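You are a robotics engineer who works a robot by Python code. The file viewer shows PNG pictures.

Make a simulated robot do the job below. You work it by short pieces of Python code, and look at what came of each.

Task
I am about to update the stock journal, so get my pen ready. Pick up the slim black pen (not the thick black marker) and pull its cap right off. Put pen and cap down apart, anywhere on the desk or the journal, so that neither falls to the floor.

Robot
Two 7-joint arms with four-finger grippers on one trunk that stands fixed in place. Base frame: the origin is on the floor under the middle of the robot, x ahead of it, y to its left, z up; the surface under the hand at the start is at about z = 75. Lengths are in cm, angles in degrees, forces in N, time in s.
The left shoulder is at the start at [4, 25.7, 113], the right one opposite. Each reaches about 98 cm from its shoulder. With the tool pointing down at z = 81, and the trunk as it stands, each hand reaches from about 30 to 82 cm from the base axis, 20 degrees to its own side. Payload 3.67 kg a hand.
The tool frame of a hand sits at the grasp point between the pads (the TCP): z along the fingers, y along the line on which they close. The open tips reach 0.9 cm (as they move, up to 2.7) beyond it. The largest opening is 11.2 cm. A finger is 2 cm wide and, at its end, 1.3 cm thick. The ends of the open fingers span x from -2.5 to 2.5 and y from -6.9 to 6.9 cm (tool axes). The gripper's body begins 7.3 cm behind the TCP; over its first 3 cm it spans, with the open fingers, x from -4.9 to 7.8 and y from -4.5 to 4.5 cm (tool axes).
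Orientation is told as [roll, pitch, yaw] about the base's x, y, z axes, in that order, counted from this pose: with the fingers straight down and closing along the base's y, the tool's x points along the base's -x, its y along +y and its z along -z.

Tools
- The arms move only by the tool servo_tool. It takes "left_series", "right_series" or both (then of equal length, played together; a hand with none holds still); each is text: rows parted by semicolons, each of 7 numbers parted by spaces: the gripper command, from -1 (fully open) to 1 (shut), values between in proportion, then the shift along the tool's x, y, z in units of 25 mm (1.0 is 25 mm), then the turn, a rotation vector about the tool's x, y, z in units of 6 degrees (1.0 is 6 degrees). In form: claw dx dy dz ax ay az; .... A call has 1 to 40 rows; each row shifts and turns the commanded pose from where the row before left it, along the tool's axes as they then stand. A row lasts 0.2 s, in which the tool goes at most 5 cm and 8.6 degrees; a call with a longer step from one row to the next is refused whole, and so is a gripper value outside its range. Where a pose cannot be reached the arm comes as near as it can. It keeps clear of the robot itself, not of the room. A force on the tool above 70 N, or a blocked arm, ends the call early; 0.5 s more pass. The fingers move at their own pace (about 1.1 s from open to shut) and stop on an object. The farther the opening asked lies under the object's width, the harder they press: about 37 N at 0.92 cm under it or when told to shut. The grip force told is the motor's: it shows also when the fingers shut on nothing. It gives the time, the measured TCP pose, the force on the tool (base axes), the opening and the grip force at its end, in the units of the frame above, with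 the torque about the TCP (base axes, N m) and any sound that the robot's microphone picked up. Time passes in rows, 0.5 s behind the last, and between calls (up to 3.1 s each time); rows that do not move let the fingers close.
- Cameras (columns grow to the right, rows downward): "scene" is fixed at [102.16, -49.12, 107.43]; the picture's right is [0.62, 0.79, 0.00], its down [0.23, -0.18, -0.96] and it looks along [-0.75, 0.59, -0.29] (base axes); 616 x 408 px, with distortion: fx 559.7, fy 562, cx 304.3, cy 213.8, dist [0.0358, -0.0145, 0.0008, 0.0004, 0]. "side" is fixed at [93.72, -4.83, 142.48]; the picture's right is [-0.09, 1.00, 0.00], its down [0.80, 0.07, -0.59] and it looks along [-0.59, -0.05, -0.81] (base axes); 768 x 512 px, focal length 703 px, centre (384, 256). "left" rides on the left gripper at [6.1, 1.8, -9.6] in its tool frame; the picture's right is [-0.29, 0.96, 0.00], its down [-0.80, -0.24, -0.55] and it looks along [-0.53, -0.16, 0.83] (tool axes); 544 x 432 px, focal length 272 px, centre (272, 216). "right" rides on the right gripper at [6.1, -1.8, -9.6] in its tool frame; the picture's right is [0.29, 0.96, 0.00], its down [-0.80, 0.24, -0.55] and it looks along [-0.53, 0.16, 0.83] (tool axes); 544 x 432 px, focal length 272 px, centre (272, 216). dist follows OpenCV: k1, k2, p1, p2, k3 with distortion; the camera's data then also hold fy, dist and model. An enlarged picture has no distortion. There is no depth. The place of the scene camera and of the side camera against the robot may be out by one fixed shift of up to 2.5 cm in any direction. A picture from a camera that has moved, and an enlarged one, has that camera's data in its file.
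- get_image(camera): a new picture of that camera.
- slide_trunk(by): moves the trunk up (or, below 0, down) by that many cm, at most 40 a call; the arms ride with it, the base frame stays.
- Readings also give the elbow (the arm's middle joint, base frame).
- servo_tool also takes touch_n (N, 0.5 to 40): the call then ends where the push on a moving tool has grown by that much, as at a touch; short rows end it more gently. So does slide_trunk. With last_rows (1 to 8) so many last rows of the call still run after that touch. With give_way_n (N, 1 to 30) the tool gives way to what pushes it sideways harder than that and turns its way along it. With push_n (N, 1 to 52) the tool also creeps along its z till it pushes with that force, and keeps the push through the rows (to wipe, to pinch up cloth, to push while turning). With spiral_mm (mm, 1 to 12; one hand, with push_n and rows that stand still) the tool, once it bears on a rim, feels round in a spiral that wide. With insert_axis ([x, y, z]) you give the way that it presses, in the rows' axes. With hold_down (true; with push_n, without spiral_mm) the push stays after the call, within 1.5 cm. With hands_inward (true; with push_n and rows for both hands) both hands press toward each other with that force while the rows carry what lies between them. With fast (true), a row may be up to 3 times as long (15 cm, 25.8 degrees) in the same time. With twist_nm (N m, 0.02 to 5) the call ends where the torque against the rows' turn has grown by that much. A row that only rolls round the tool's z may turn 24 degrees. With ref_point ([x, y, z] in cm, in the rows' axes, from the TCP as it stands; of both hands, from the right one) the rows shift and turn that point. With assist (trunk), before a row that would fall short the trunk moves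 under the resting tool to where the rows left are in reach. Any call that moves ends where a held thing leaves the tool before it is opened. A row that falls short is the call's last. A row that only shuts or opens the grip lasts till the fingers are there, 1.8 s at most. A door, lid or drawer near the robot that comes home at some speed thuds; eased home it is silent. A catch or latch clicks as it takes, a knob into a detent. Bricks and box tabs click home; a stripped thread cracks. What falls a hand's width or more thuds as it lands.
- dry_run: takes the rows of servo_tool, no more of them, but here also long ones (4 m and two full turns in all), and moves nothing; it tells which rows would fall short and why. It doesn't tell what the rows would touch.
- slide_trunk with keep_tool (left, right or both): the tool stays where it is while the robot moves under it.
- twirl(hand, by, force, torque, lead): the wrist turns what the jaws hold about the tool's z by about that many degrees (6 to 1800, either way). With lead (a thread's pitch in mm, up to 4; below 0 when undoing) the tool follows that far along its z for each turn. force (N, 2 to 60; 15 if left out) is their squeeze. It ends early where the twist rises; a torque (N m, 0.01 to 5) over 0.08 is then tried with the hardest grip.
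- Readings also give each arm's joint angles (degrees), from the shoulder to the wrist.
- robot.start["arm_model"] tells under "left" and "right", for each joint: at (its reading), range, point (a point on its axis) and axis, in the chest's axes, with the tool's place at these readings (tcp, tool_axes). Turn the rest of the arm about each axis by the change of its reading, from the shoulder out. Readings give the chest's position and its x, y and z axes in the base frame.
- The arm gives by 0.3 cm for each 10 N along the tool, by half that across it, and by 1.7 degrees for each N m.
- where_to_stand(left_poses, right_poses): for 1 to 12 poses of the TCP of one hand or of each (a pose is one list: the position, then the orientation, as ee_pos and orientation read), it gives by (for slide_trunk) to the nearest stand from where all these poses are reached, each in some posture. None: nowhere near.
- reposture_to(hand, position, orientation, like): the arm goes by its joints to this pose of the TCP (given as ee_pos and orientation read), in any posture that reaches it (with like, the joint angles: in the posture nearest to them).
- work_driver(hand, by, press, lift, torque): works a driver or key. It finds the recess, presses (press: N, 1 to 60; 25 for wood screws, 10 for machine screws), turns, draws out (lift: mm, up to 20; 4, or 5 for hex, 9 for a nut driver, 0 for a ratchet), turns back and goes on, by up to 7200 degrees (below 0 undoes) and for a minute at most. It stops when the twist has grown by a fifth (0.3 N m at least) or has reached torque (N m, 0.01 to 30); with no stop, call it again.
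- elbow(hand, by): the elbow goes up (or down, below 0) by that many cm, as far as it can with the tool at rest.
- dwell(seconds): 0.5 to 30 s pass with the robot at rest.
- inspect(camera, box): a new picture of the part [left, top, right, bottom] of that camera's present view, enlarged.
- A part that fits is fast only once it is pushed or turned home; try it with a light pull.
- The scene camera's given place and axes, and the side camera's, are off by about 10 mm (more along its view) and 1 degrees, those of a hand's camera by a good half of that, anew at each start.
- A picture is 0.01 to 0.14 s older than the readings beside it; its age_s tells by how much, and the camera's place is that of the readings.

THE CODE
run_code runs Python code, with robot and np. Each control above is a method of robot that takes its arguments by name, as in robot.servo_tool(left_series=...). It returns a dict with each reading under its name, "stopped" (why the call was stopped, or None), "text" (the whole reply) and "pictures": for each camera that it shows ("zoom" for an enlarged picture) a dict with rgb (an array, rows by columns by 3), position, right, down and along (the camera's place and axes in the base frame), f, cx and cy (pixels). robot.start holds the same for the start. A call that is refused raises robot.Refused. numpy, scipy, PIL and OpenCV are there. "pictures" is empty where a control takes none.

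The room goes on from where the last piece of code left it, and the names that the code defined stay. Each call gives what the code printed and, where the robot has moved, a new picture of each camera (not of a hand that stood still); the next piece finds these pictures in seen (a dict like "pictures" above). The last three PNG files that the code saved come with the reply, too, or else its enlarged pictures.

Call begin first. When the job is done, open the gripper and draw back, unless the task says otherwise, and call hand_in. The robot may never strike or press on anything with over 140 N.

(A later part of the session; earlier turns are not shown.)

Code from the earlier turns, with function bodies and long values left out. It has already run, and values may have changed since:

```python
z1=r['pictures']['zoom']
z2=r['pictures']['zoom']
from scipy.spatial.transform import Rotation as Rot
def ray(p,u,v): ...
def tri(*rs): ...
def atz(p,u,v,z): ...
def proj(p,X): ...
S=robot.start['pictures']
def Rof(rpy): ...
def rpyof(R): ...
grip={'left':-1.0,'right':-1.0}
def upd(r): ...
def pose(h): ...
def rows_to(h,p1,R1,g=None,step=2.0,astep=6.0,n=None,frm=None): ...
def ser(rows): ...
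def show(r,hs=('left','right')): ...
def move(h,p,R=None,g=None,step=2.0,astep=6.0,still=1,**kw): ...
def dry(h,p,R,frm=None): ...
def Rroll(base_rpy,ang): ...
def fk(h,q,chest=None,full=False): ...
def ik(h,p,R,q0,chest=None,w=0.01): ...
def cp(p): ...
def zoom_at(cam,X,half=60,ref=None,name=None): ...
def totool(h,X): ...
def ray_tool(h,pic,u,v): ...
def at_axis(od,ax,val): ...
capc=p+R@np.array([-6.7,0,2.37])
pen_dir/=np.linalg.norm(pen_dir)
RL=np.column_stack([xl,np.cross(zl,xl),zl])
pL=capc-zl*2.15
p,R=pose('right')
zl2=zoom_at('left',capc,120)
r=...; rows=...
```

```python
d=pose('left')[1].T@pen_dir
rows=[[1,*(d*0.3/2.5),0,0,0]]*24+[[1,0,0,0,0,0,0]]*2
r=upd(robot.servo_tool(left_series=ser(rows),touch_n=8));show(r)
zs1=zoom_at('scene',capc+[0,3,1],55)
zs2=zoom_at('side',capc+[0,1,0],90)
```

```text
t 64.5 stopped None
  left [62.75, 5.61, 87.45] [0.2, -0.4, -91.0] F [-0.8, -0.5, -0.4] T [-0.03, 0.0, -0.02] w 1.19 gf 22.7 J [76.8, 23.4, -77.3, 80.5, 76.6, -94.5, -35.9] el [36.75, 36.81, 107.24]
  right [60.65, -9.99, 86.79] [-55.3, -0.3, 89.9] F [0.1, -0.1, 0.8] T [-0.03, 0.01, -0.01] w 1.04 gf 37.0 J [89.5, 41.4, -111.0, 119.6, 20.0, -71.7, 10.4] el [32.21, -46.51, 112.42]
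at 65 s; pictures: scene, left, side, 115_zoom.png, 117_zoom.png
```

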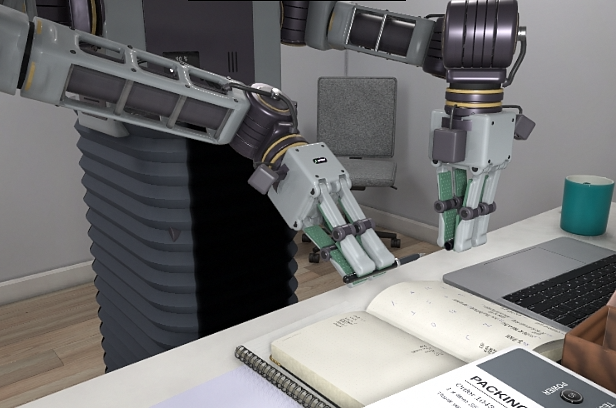

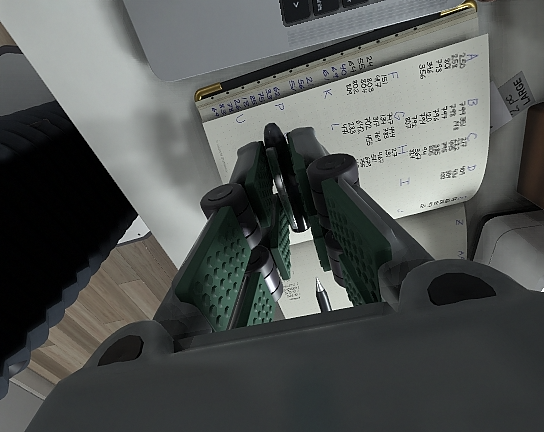

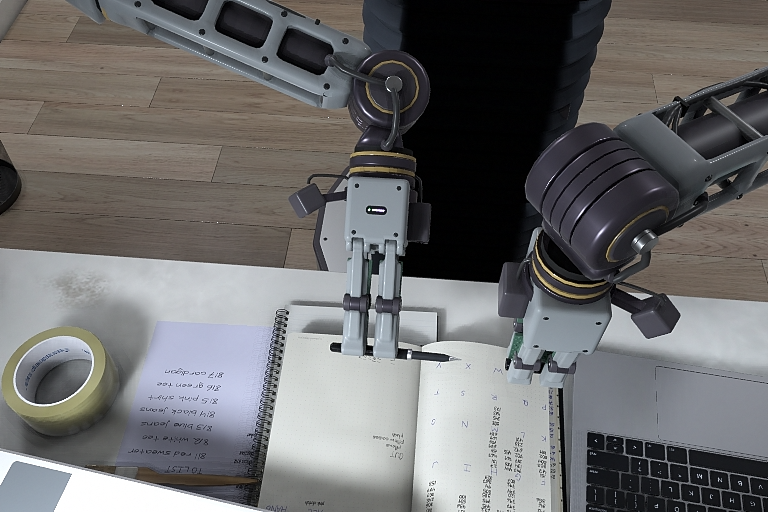

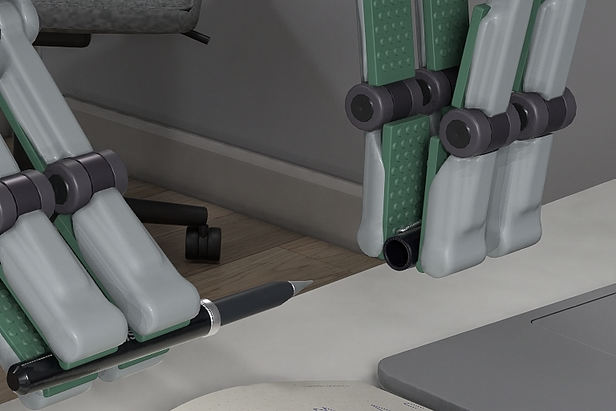

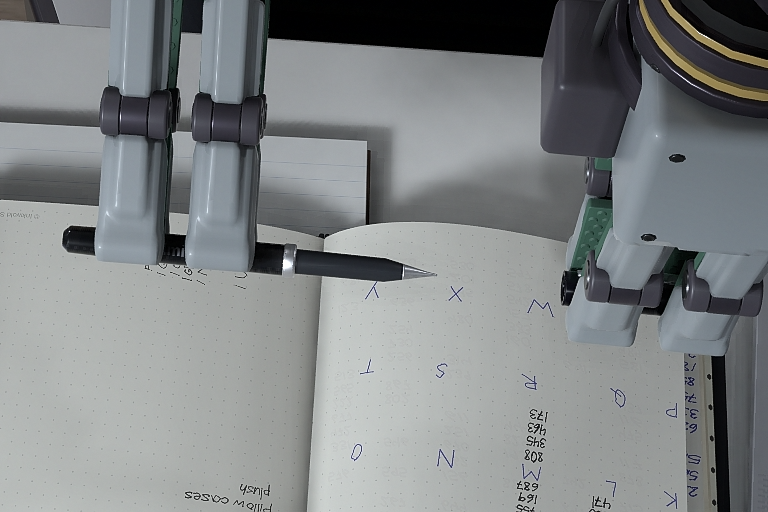

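```python
off=np.array([0,-1.08,1.2])
for n,a,b in [('Y',(676,18),(286,28)),('T',(670,126),(362,66)),('O',(654,245),(436,108)),('J',(660,408),(567,157))]:
    X,e=tri(ray(z1,*a),ray(z2,*b));print(n,X+off,e)
X,e=tri(ray(S['side'],422,346),ray(z2,178,58));print('gutter near',X+off,e)
ja=robot.inspect(camera='side',box=[255,312,570,512])['pictures']['zoom']
jb=robot.inspect(camera='scene',box=[260,250,500,408])['pictures']['zoom']
jc=robot.inspect(camera='scene',box=[340,270,500,376])['pictures']['zoom']
```

```text
Y [59.84 -3.23 78.48] [0.32, 0.32]
T [62.93 -3.23 78.4 ] [0.36, 0.36]
O [66.08 -3.5  78.34] [0.29, 0.29]
J [70.32 -3.14 78.5 ] [0.35, 0.35]
gutter near [56.97 -5.1  76.89] [0.33, 0.33]
at 65 s; pictures: 119_zoom.png, 120_zoom.png, 121_zoom.png
```

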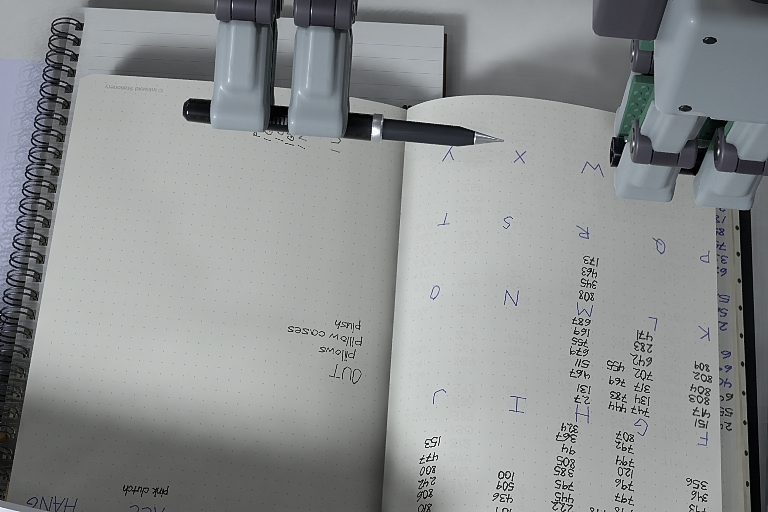

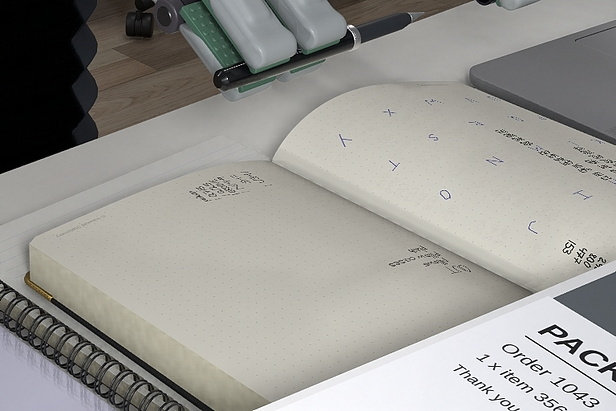

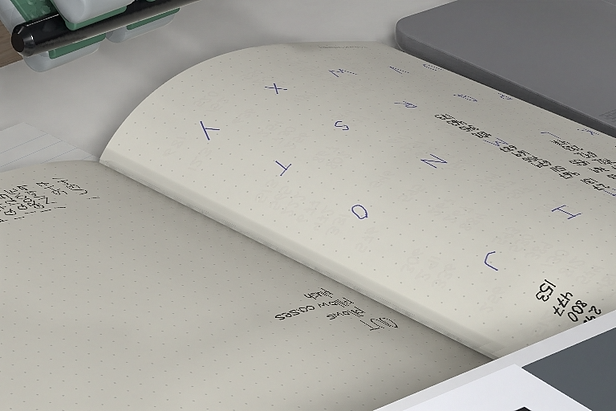

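```python
for n,a,b in [('X',(519,157),(389,112)),('S',(508,223),(433,137)),('N',(511,298),(494,161)),('I',(517,404),(582,195)),('R',(583,232),(475,123)),('W',(592,168),(432,102)),('Q',(659,246),(512,117)),
   ('OUT-O',(355,376),(464,267)),('cases end',(289,329),(390,265)),('left corner',(77,76),(31,240)),('inkwold(c)',(161,90),(104,218)),('gutter near',(407,108),(272,161))]:
    X,e=tri(ray(ja,*a),ray(jb,*b));print(n,X+off,e)
# gutter line = intersection of two planes
def plane(p,a,b):
    o,d1=ray(p,*a);_,d2=ray(p,*b);n=np.cross(d1,d2);return o,n/np.linalg.norm(n)
o1,n1=plane(ja,(407,110),(383,510));o2,n2=plane(jc,(101,162),(495,359))
for x in(57,62,67,72):
    X=np.linalg.solve(np.array([n1,n2,[1,0,0]]),np.array([n1@o1,n2@o2,x]));print('gutter',X+off)
# near edge profile from scene
for uv in[(31,240),(100,210),(150,190),(200,172),(230,163),(255,160),(272,161),(285,138),(310,113),(345,94),(385,83),(430,81),(465,85)]:
    o,d=ray(jb,*uv);print(uv,o+d*(56.97-o[0])/d[0]+off)
```

```text
X [60.09 -0.37 79.21] [0.25, 0.25]
S [63.1  -0.75 79.14] [0.25, 0.25]
N [66.36 -0.53 79.15] [0.29, 0.29]
I [70.66 -0.19 79.15] [0.33, 0.33]
R [63.13  2.31 78.96] [0.25, 0.25]
W [60.18  2.7  78.9 ] [0.26, 0.26]
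Q [63.06  5.46 78.29] [0.16, 0.16]
OUT-O [69.51 -6.44 77.44] [0.34, 0.34]
cases end [67.95 -9.22 77.82] [0.32, 0.32]
left corner [ 57.3  -19.61  77.89] [0.33, 0.33]
inkwold(c) [ 57.55 -15.89  77.74] [0.3, 0.3]
gutter near [56.96 -5.12 76.87] [0.29, 0.29]
gutter [57.   -5.25 76.94]
gutter [62.   -5.21 76.95]
gutter [67.   -5.17 76.96]
gutter [72.   -5.13 76.98]
(31, 240) [ 56.97 -19.06  77.33]
(100, 210) [ 56.97 -15.34  77.5 ]
(150, 190) [ 56.97 -12.47  77.55]
(200, 172) [56.97 -9.45 77.49]
(230, 163) [56.97 -7.55 77.36]
(255, 160) [56.97 -5.91 77.  ]
(272, 161) [56.97 -4.76 76.59]
(285, 138) [56.97 -3.92 77.57]
(310, 113) [56.97 -2.24 78.42]
(345, 94) [56.97  0.24 78.75]
(385, 83) [56.97  3.24 78.53]
(430, 81) [56.97  6.87 77.66]
(465, 85) [56.97  9.89 76.61]
at 65 s; pictures: none, as the robot has not moved
```

```python
r=move('left',[61,16,91],None,step=1.2,still=1)
r=move('right',[63,-9.5,88],[0,0,80],step=1,astep=4,still=1)
Rp=Rot.from_euler('x',-6,degrees=True).as_matrix()@Rof([0,-0.8,0.4])
print(Rp[:,2])
pen_t=np.array([64.3,-6.8,81.0])
r=move('right',pen_t-Rp[:,2]*2.3,Rp,step=0.6,astep=4,still=3)
zs1=zoom_at('scene',[66,-5,79]-off,55)
zs2=zoom_at('side',[66,-5,79]-off,65)
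zr=zoom_at('right',[66,-6,79],130)
```

```text
t 67.6 stopped None
  left [61.2, 15.87, 90.85] [0.3, -0.3, -91.1] F [-0.8, 0.1, -0.1] T [0.01, 0.03, 0.0] w 1.19 gf 22.4 J [76.7, 37.8, -72.5, 91.3, 79.4, -98.7, -40.0] el [32.83, 44.57, 107.7]
t 71.0 stopped None
  right [63.0, -9.47, 87.93] [0.1, 0.2, 79.9] F [-0.1, -0.1, -0.3] T [0.02, -0.01, -0.01] w 1.04 gf 37.1 J [92.7, 28.5, -97.6, 82.7, 92.8, -84.1, -26.0] el [36.33, -39.55, 114.54]
[ 0.01 -0.1  -0.99]
t 75.6 stopped None
  right [64.33, -6.54, 83.28] [-6.0, -0.8, 0.3] F [-0.2, -0.2, -0.7] T [0.0, -0.02, -0.02] w 1.04 gf 37.2 J [90.1, 19.8, -100.5, 74.8, 88.6, -84.1, 55.0] el [38.28, -34.77, 112.73]
at 76 s; pictures: scene, right, left, side, 126_zoom.png, 128_zoom.png, 130_zoom.png
```

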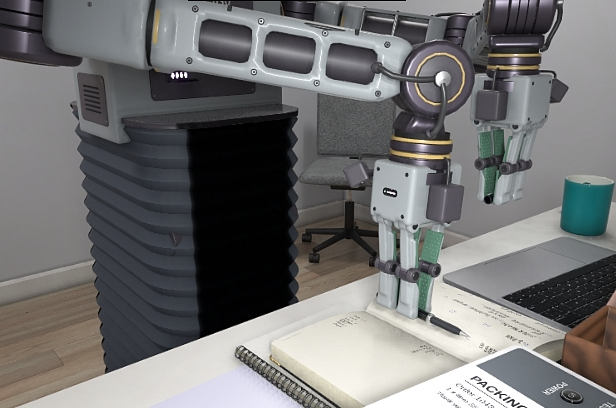

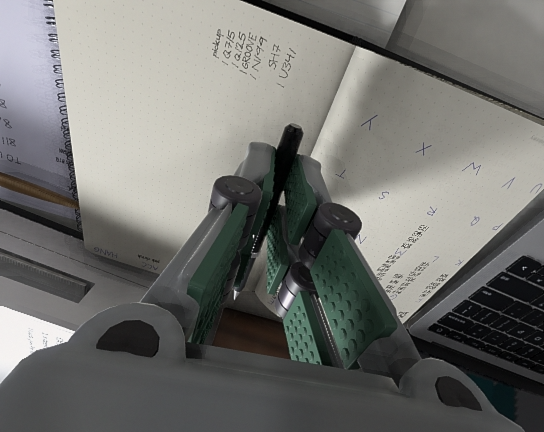

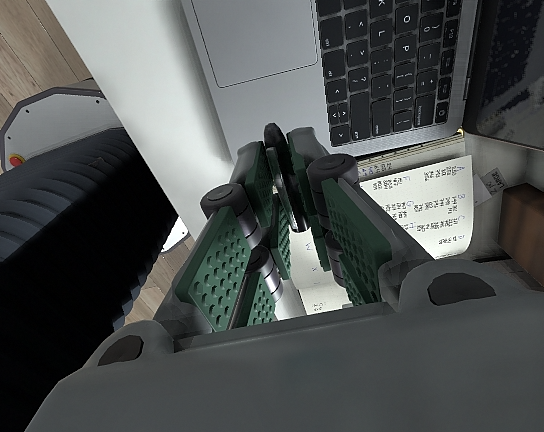

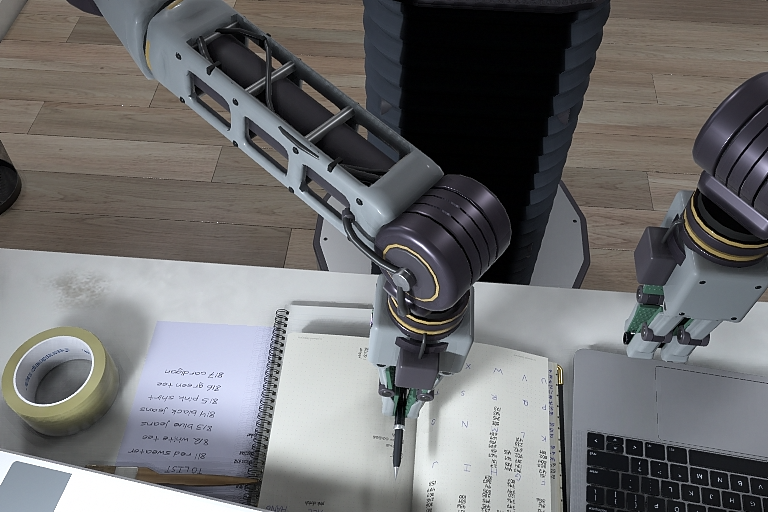

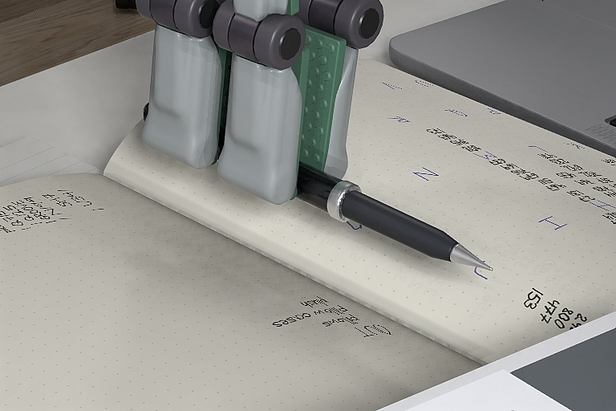

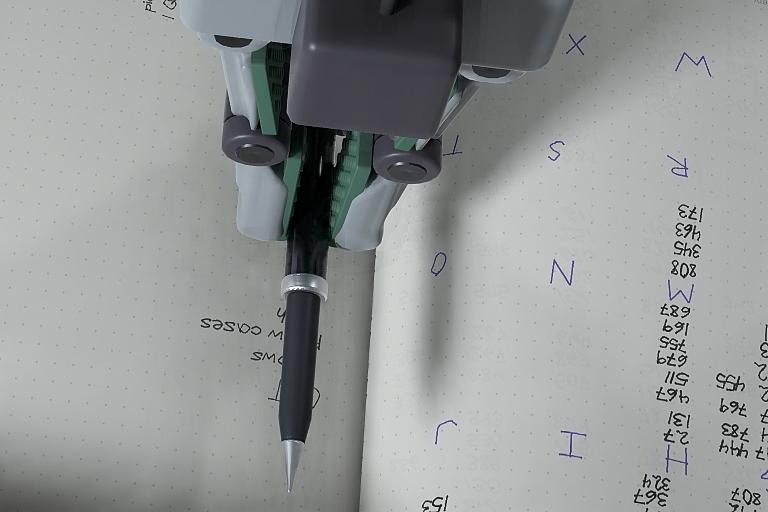

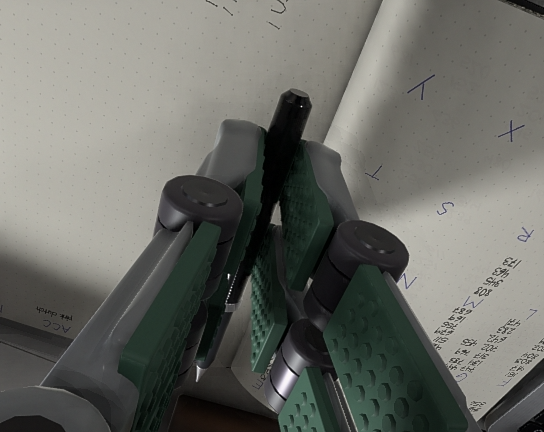

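```python
p,R=pose('right')
r=move('right',[p[0],p[1]-0.05,81.6],None,step=0.4,still=1,touch_n=4)
d=pose('right')[1].T@np.array([0,0,-1.])
rows=[[1,*(d*0.06/2.5),0,0,0]]*35
r=upd(robot.servo_tool(right_series=ser(rows),touch_n=2.5));show(r,('right',))
r=upd(robot.dwell(seconds=0.6));show(r,('right',))
zs1=zoom_at('scene',[66,-5,79]-off,45)
zs2=zoom_at('side',[66,-5,79]-off,65)
zr=zoom_at('right',[66,-6,79],130)
```

```text
t 77.0 stopped None
  right [64.33, -6.57, 81.49] [-5.8, -0.7, 0.5] F [0.4, 0.4, -0.6] T [0.03, -0.03, 0.06] w 1.04 gf 36.6 J [88.8, 19.7, -100.9, 74.5, 87.6, -83.0, 55.0] el [38.06, -34.58, 111.72]
t 82.6 stopped stopped in row 25 (right hand): the force on the tool changed by as much as was asked; the commanded pose now lies on the row's line, as far along as the tool got
  right [64.25, -6.39, 80.37] [-5.8, -0.7, 0.5] F [-0.1, -0.7, -1.1] T [0.0, 0.0, -0.01] w 1.04 gf 36.9 J [87.6, 19.2, -101.0, 73.6, 86.8, -82.2, 54.9] el [38.18, -34.13, 111.07]
t 83.2 stopped None
  right [64.29, -6.41, 80.34] [-5.8, -0.7, 0.4] F [-0.3, 0.6, 0.8] T [-0.03, 0.04, -0.01] w 1.04 gf 36.3 J [87.5, 19.1, -101.0, 73.4, 86.8, -82.2, 54.8] el [38.18, -34.13, 111.07]
at 83 s; pictures: scene, right, side, 136_zoom.png, 138_zoom.png, 140_zoom.png
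```

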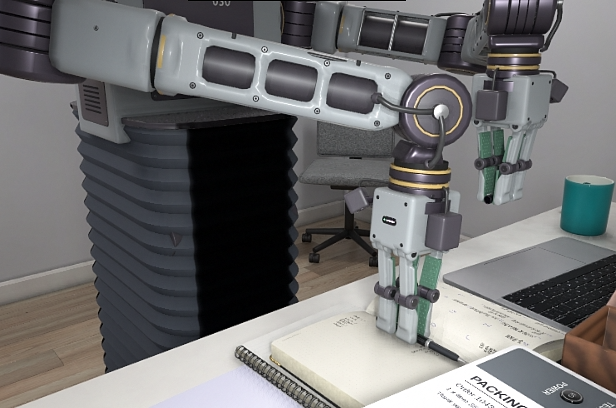

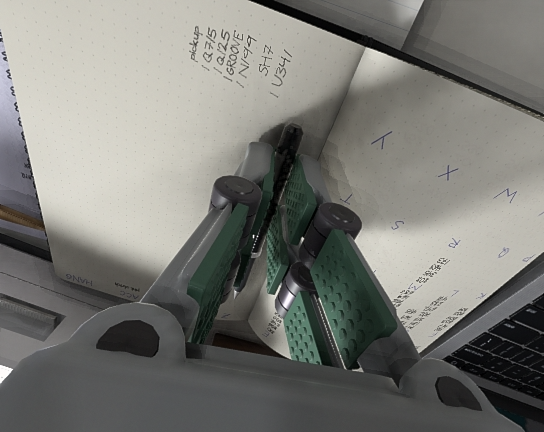

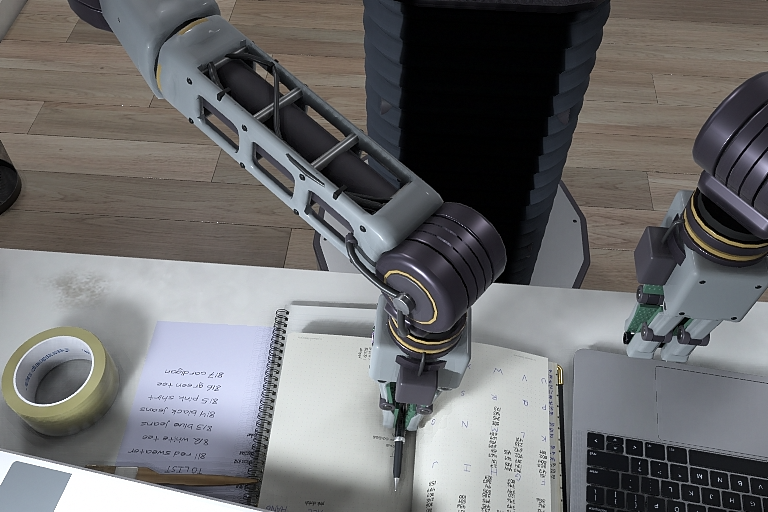

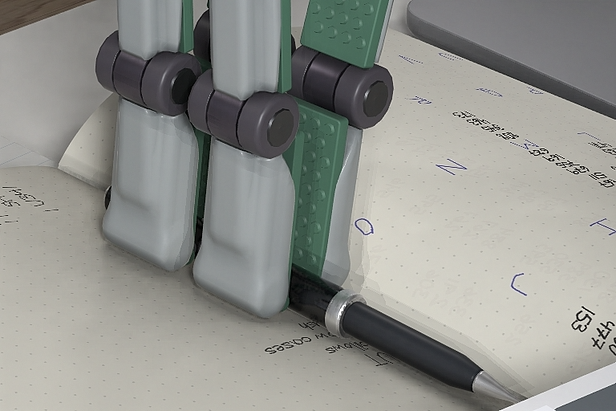

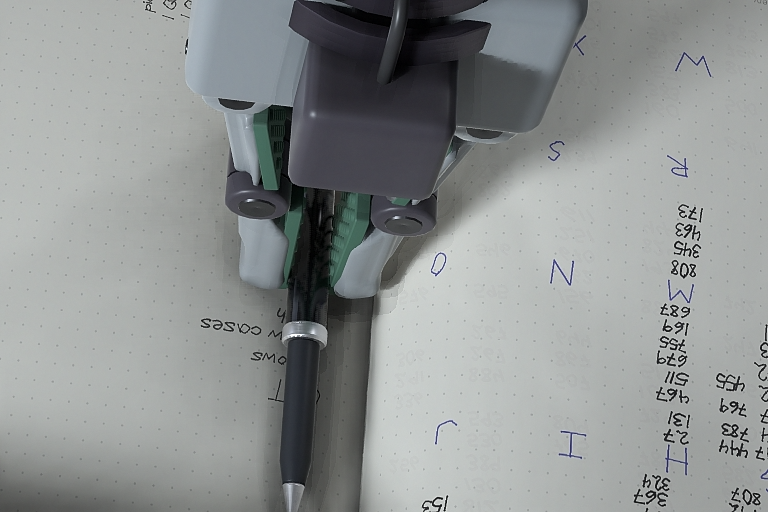

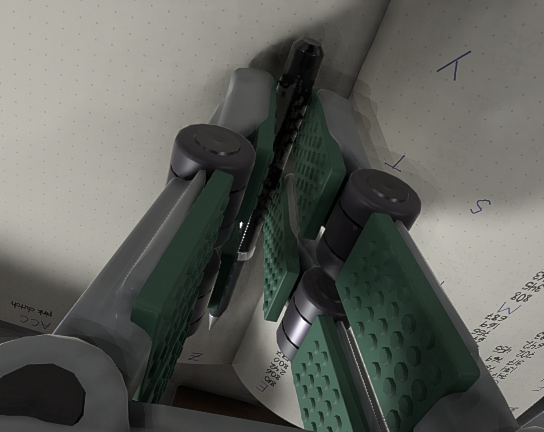

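```python
up=pose('right')[1].T@np.array([0,0,1.])
rows=[[0.85,0,0,0,0,0,0],[0.8,0,0,0,0,0,0],[0.77,*(up*0.05/2.5),0,0,0],[0.74,*(up*0.05/2.5),0,0,0],[0.71,*(up*0.05/2.5),0,0,0]]+[[0.71,0,0,0,0,0,0]]*4
grip['right']=0.71
r=upd(robot.servo_tool(right_series=ser(rows)));show(r,('right',))
zs0=zoom_at('side',[66,-5,79]-off,65)
rows=[[0.71,*(up*0.08/2.5),0,0,0]]*4+[[0.66,*(up*0.1/2.5),0,0,0]]*5+[[0.6,*(up*0.15/2.5),0,0,0]]*6+[[0.6,*(up*0.4/2.5),0,0,0]]*5+[[0.6,0,0,0,0,0,0]]*3
grip['right']=0.6
r=upd(robot.servo_tool(right_series=ser(rows)));show(r,('right',))
zs1=zoom_at('scene',[66,-5,79]-off,45)
zs2=zoom_at('side',[66,-5,79]-off,65)
```

```text
t 85.5 stopped None
  right [64.43, -6.57, 80.37] [-6.2, -0.8, 0.5] F [-0.2, -0.2, 1.1] T [-0.02, 0.03, 0.0] w 1.62 gf 0.1 J [87.6, 19.1, -100.9, 73.6, 86.6, -82.4, 55.0] el [38.18, -34.13, 111.07]
t 90.2 stopped None
  right [64.38, -6.52, 84.22] [-6.2, -0.7, 0.3] F [-0.1, 0.1, 0.3] T [0.01, 0.01, 0.02] w 2.2 gf 0.0 J [89.9, 19.9, -98.8, 74.9, 87.8, -85.8, 55.0] el [38.25, -34.72, 112.32]
at 90 s; pictures: scene, right, side, 144_zoom.png, 147_zoom.png, 149_zoom.png
```

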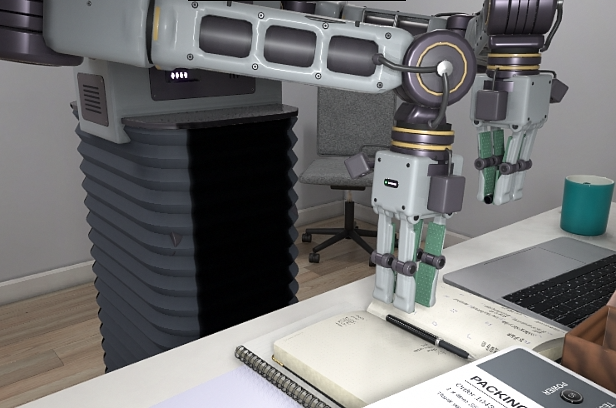

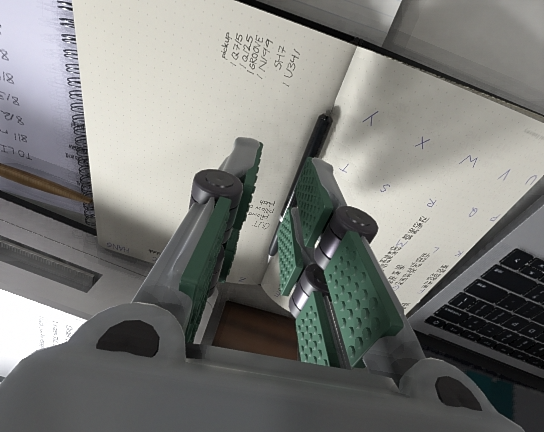

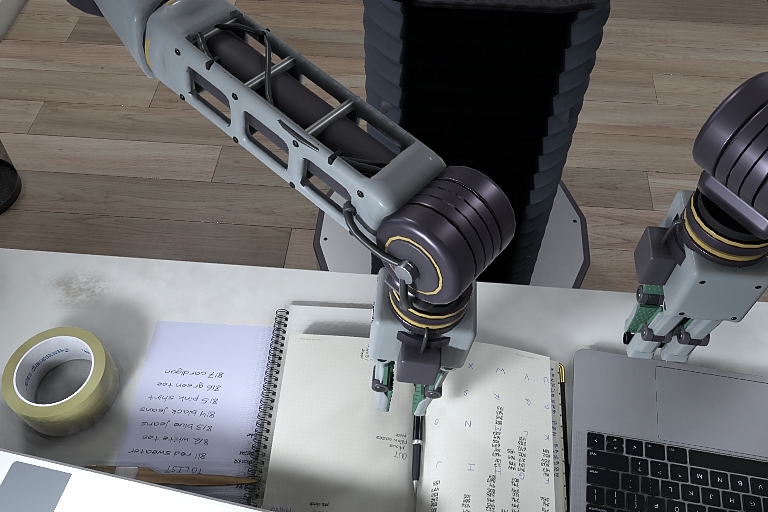

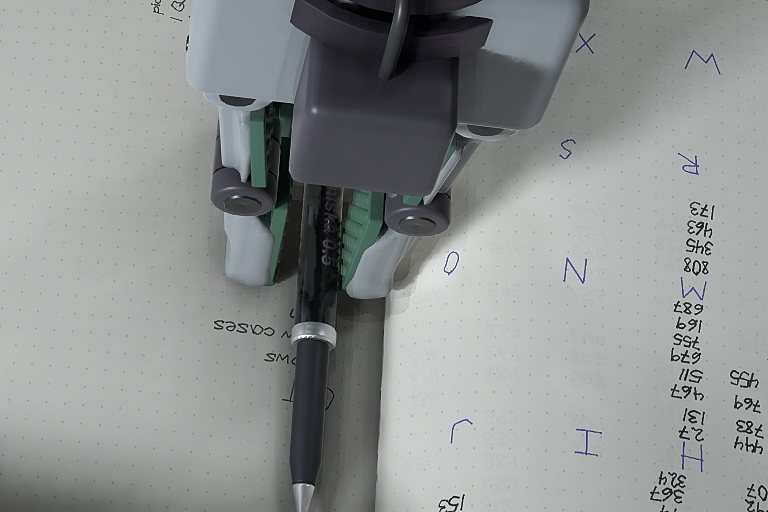

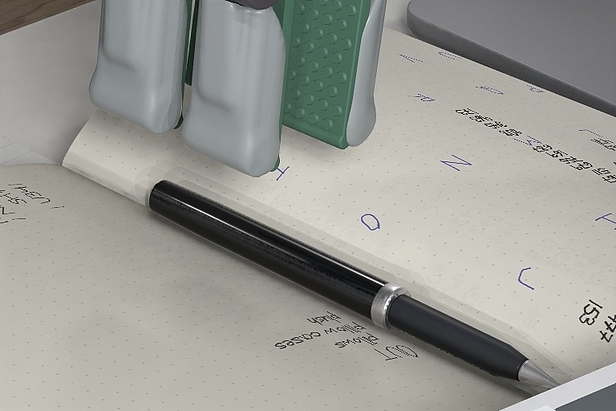

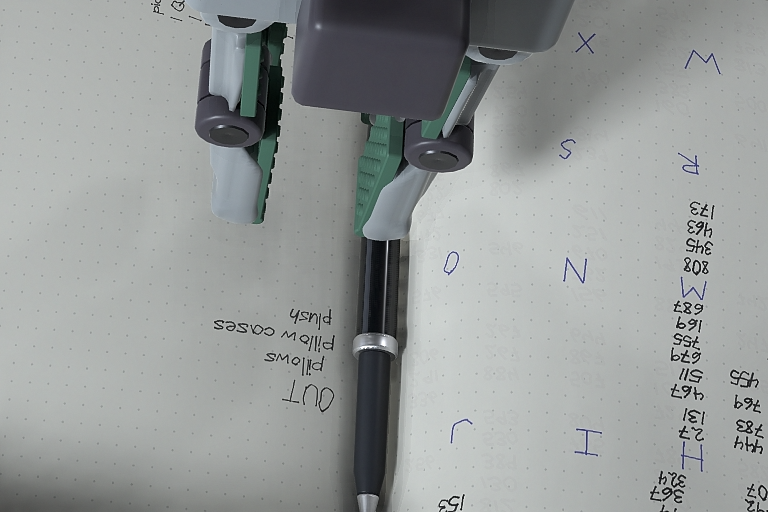

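```python
r=move('right',[63,-8,91],[0,0,0],step=1.5,still=0)
r=move('right',[50,-40,96],[0,0,0],step=2.5,still=1,g=-1)
RL2=Rof([0,0,-45])
dry('left',[64.5,-13.5,88],RL2)
r=move('left',[64.5,-13.5,88],RL2,step=1.5,astep=4,still=1)
r=move('left',[64.5,-13.5,82.2],RL2,step=0.8,still=2,touch_n=5)
zs1=zoom_at('scene',[64.5,-13.5,79]-off,45)
zl=zoom_at('left',[64.5,-13.5,79],130)
```

```text
t 91.6 stopped None
  right [63.08, -7.95, 90.94] [0.5, 0.0, 0.4] F [0.0, -0.3, -1.2] T [0.0, -0.01, -0.02] w 2.2 gf 0.1 J [92.4, 27.2, -93.4, 82.0, 92.4, -87.6, 54.3] el [36.78, -38.72, 114.87]
t 95.6 stopped None
  right [49.8, -39.96, 96.1] [0.0, 0.1, -0.3] F [-0.3, 1.0, 0.9] T [-0.04, 0.03, 0.0] w 11.14 gf 0.0 J [96.7, 77.9, -90.5, 111.6, 93.3, -95.0, 34.1] el [14.56, -58.92, 114.8]
every row is in reach
t 100.9 stopped None
  left [64.64, -13.35, 88.01] [0.1, 0.0, -45.1] F [0.7, -0.3, -0.4] T [-0.02, 0.02, 0.01] w 1.19 gf 22.6 J [79.8, -8.9, -74.7, 46.8, 70.8, -94.7, 8.4] el [37.77, 17.14, 108.04]
t 103.7 stopped None
  left [64.37, -13.58, 82.08] [0.1, 0.0, -45.1] F [0.0, 0.1, 0.1] T [-0.02, 0.0, -0.01] w 1.19 gf 22.8 J [76.0, -9.8, -77.9, 44.3, 69.9, -89.6, 7.5] el [37.13, 16.88, 105.43]
at 104 s; pictures: scene, right, left, side, 157_zoom.png, 159_zoom.png
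```

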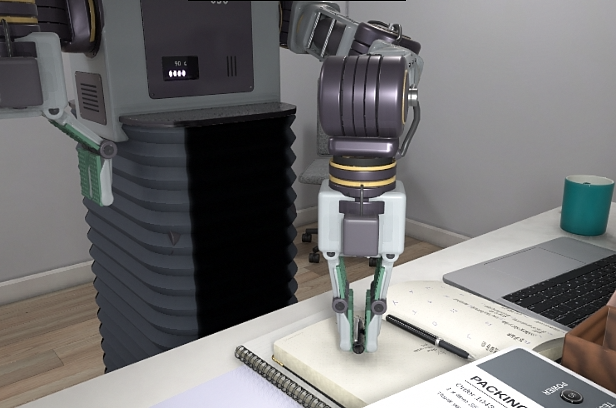

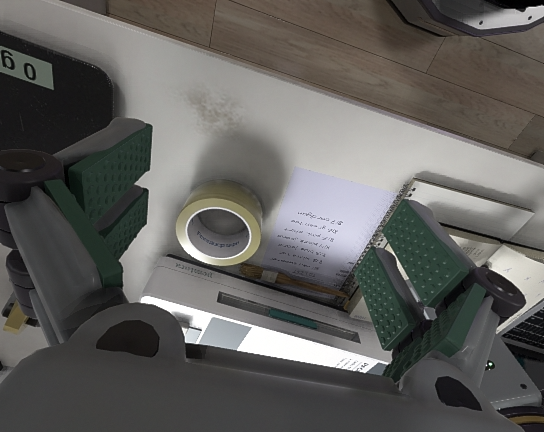

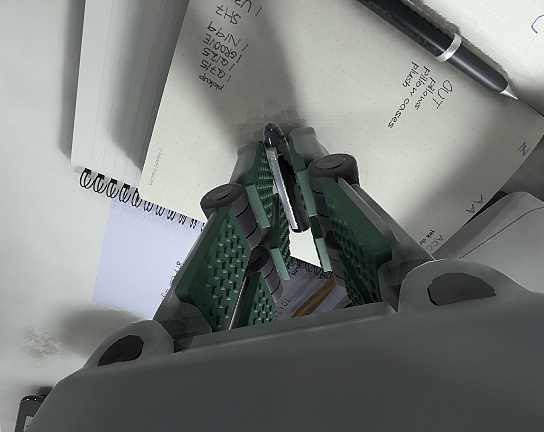

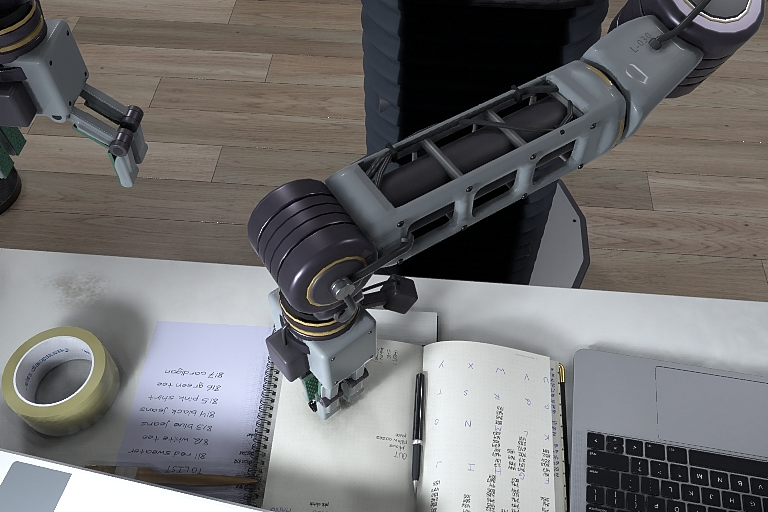

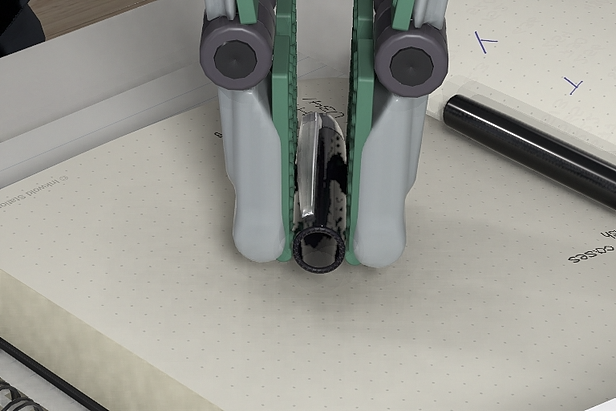

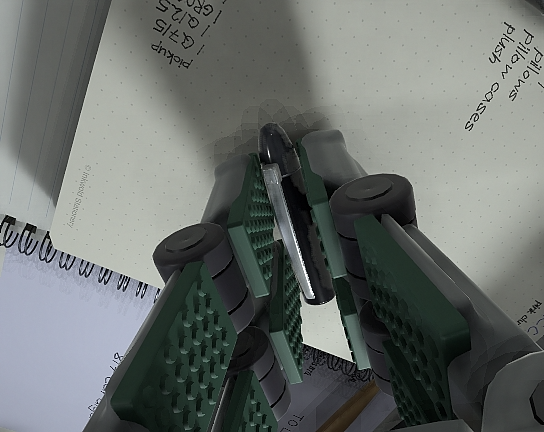

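```python
rows=[[1,0,0,0.06/2.5,0,0,0]]*35
r=upd(robot.servo_tool(left_series=ser(rows),touch_n=2.5));show(r,('left',))
z=r['left_ee_pos'][2]
if r['stopped'] and 80.3<z<81.2:
    rows=[[g,0,0,0,0,0,0] for g in (0.85,0.8,0.77,0.74,0.7,0.7,0.66,0.62,0.58,0.55,0.55,0.55,0.55)]
    grip['left']=0.55
    r=upd(robot.servo_tool(left_series=ser(rows)));show(r,('left',))
    zs0=zoom_at('scene',[64.5,-13.5,79]-off,45)
    rows=[[0.55,0,0,-0.12/2.5,0,0,0]]*10+[[0.55,0,0,-0.4/2.5,0,0,0]]*6+[[0.55,0,0,0,0,0,0]]*3
    r=upd(robot.servo_tool(left_series=ser(rows)));show(r,('left',))
zs1=zoom_at('scene',[64.5,-13.5,79]-off,45)
```

```text
t 108.8 stopped stopped in row 23 (left hand): the force on the tool changed by as much as was asked; the commanded pose now lies on the row's line, as far along as the tool got
  left [64.36, -13.54, 80.87] [0.1, 0.0, -45.1] F [-0.6, -0.2, 0.6] T [-0.01, 0.01, 0.02] w 1.19 gf 22.3 J [75.1, -10.0, -78.2, 43.6, 69.4, -88.7, 7.2] el [36.79, 16.51, 105.44]
t 111.8 stopped None
  left [64.5, -13.55, 80.94] [0.1, -0.1, -44.8] F [-0.2, 0.1, 0.2] T [0.01, 0.0, 0.03] w 2.53 gf 0.0 J [75.1, -10.0, -78.1, 43.5, 69.2, -88.7, 7.5] el [36.79, 16.51, 105.44]
t 115.6 stopped None
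  left [64.49, -13.48, 84.45] [0.1, -0.1, -44.8] F [0.1, 0.5, 0.3] T [0.0, 0.02, 0.01] w 2.53 gf 0.1 J [77.2, -9.2, -76.3, 46.0, 69.7, -91.9, 8.5] el [37.7, 17.38, 106.55]
at 116 s; pictures: scene, left, side, 164_zoom.png, 167_zoom.png
```

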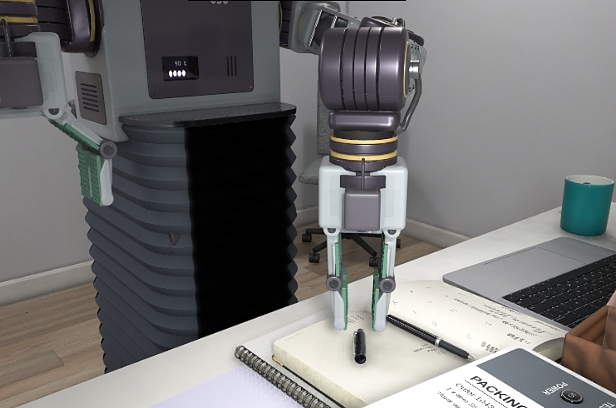

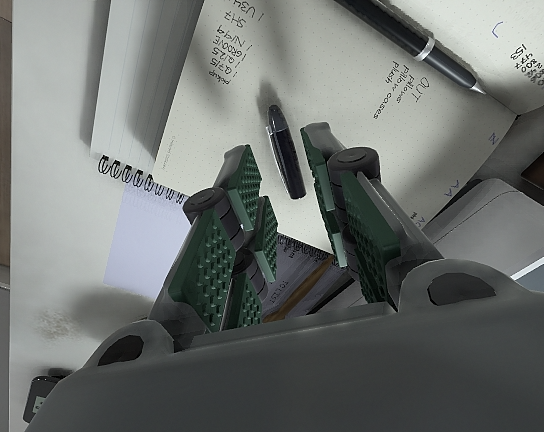

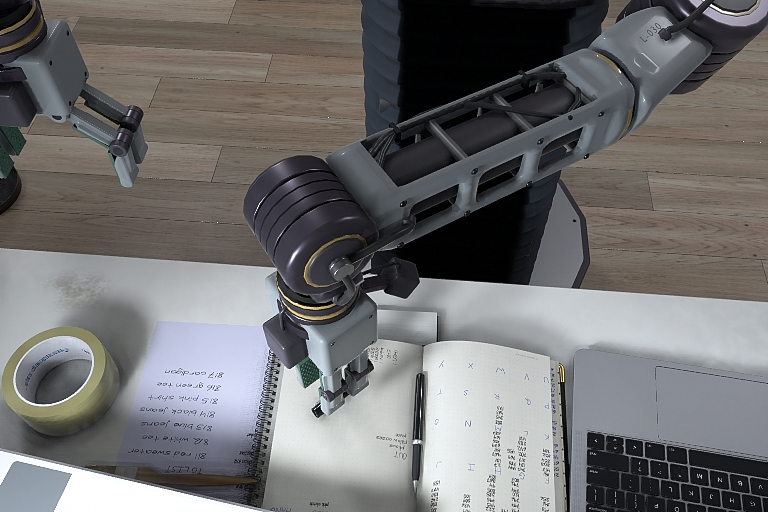

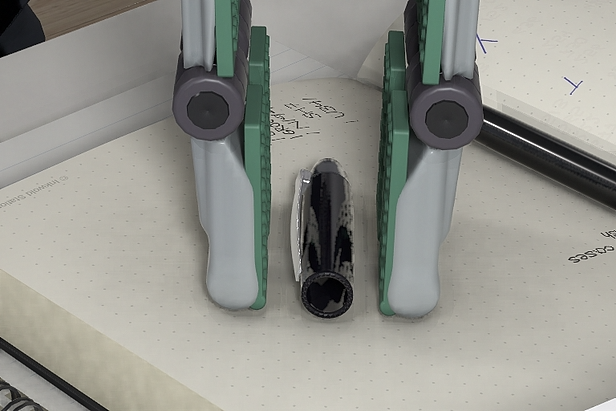

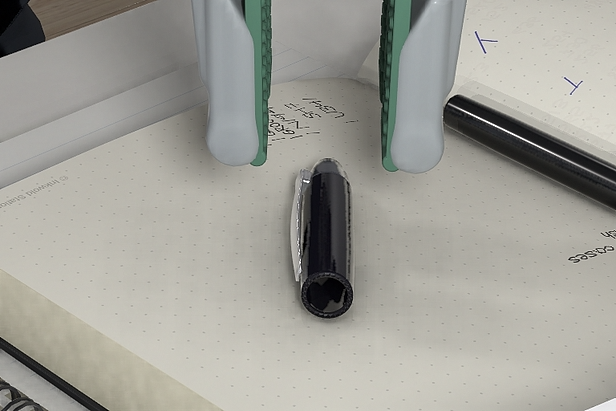

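```python
r=move('left',[63,-11,92],None,step=1.5,still=0)
r=move('left',[52,18,96],[0,0,-20],step=2.5,still=2,g=-1)
f1=robot.inspect(camera='side',box=[255,312,570,512])['pictures']['zoom']
r=upd(robot.dwell(seconds=8));show(r)
f2=robot.inspect(camera='side',box=[255,312,570,512])['pictures']['zoom']
f3=robot.inspect(camera='scene',box=[260,250,500,408])['pictures']['zoom']
```

```text
t 117.3 stopped None
  left [62.87, -11.0, 92.02] [0.2, -0.1, -44.8] F [-0.4, -0.1, 0.4] T [-0.02, 0.03, 0.02] w 2.53 gf 0.2 J [81.0, -2.3, -73.2, 58.4, 72.7, -99.2, 13.2] el [38.55, 21.06, 108.64]
t 120.5 stopped None
  left [51.99, 17.99, 96.12] [0.1, 0.2, -19.9] F [-0.3, -0.4, 0.8] T [0.0, 0.03, -0.01] w 11.2 gf 0.0 J [78.7, 48.7, -70.0, 110.3, 86.7, -103.3, 40.0] el [29.04, 50.02, 109.53]
t 128.5 stopped None
  left [51.96, 18.01, 96.13] [0.1, 0.3, -19.9] F [0.4, 0.0, 0.6] T [0.0, -0.02, 0.0] w 11.2 gf 0.0 J [78.7, 48.7, -70.0, 110.3, 86.7, -103.3, 40.0] el [29.04, 50.02, 109.53]
  right [49.84, -39.98, 96.12] [0.0, 0.1, -0.3] F [1.4, -0.2, -0.4] T [-0.03, 0.0, -0.01] w 11.14 gf 0.1 J [96.8, 77.9, -90.5, 111.5, 93.4, -95.2, 34.1] el [14.29, -59.42, 114.82]
at 128 s; pictures: scene, left, side, 171_zoom.png, 173_zoom.png, 174_zoom.png
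```

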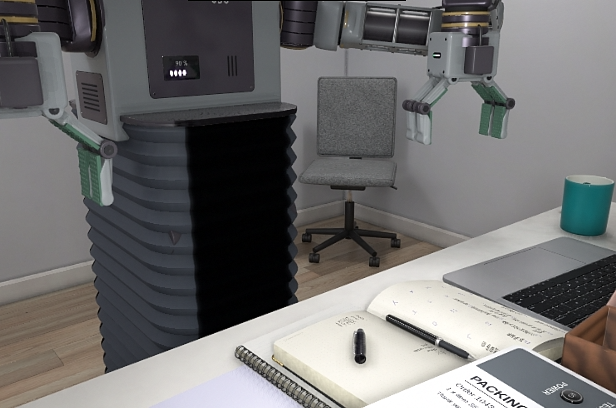

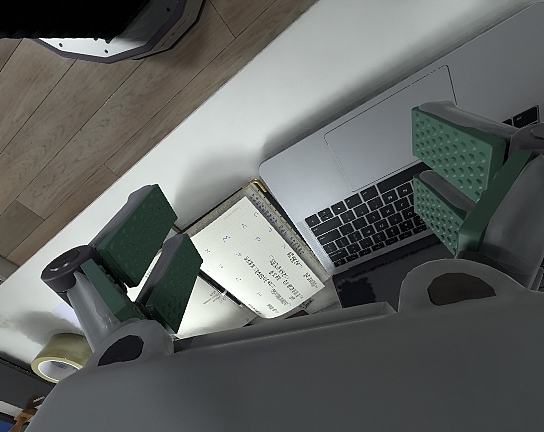

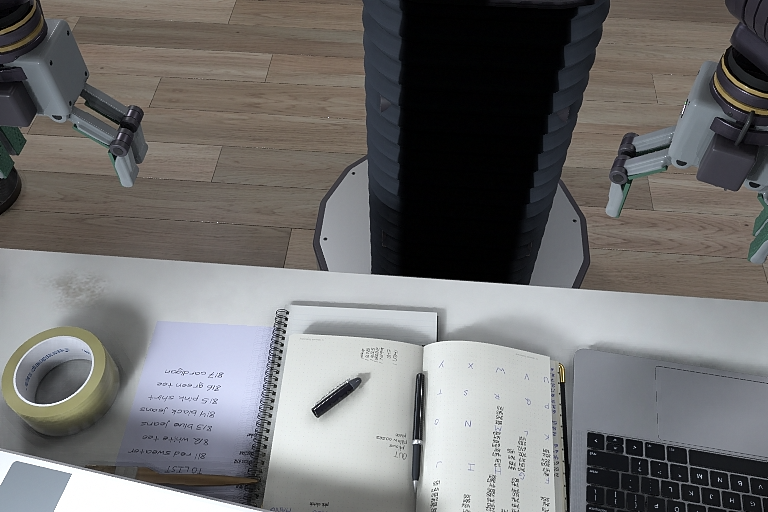

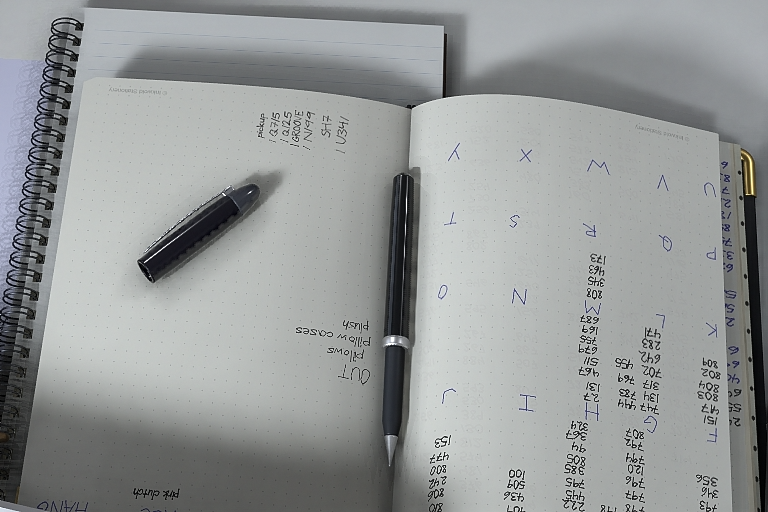

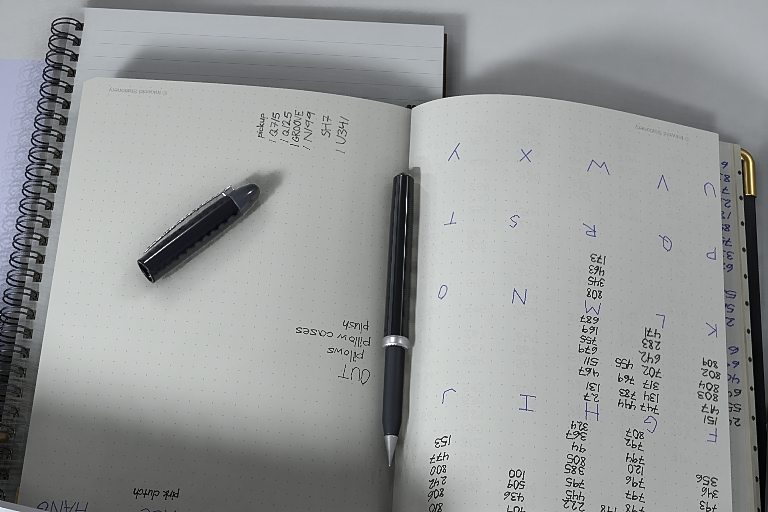

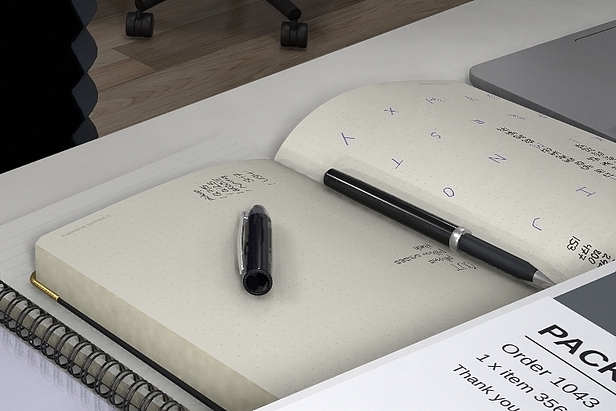

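Request:
hand_in()

```text
Handed in.
```

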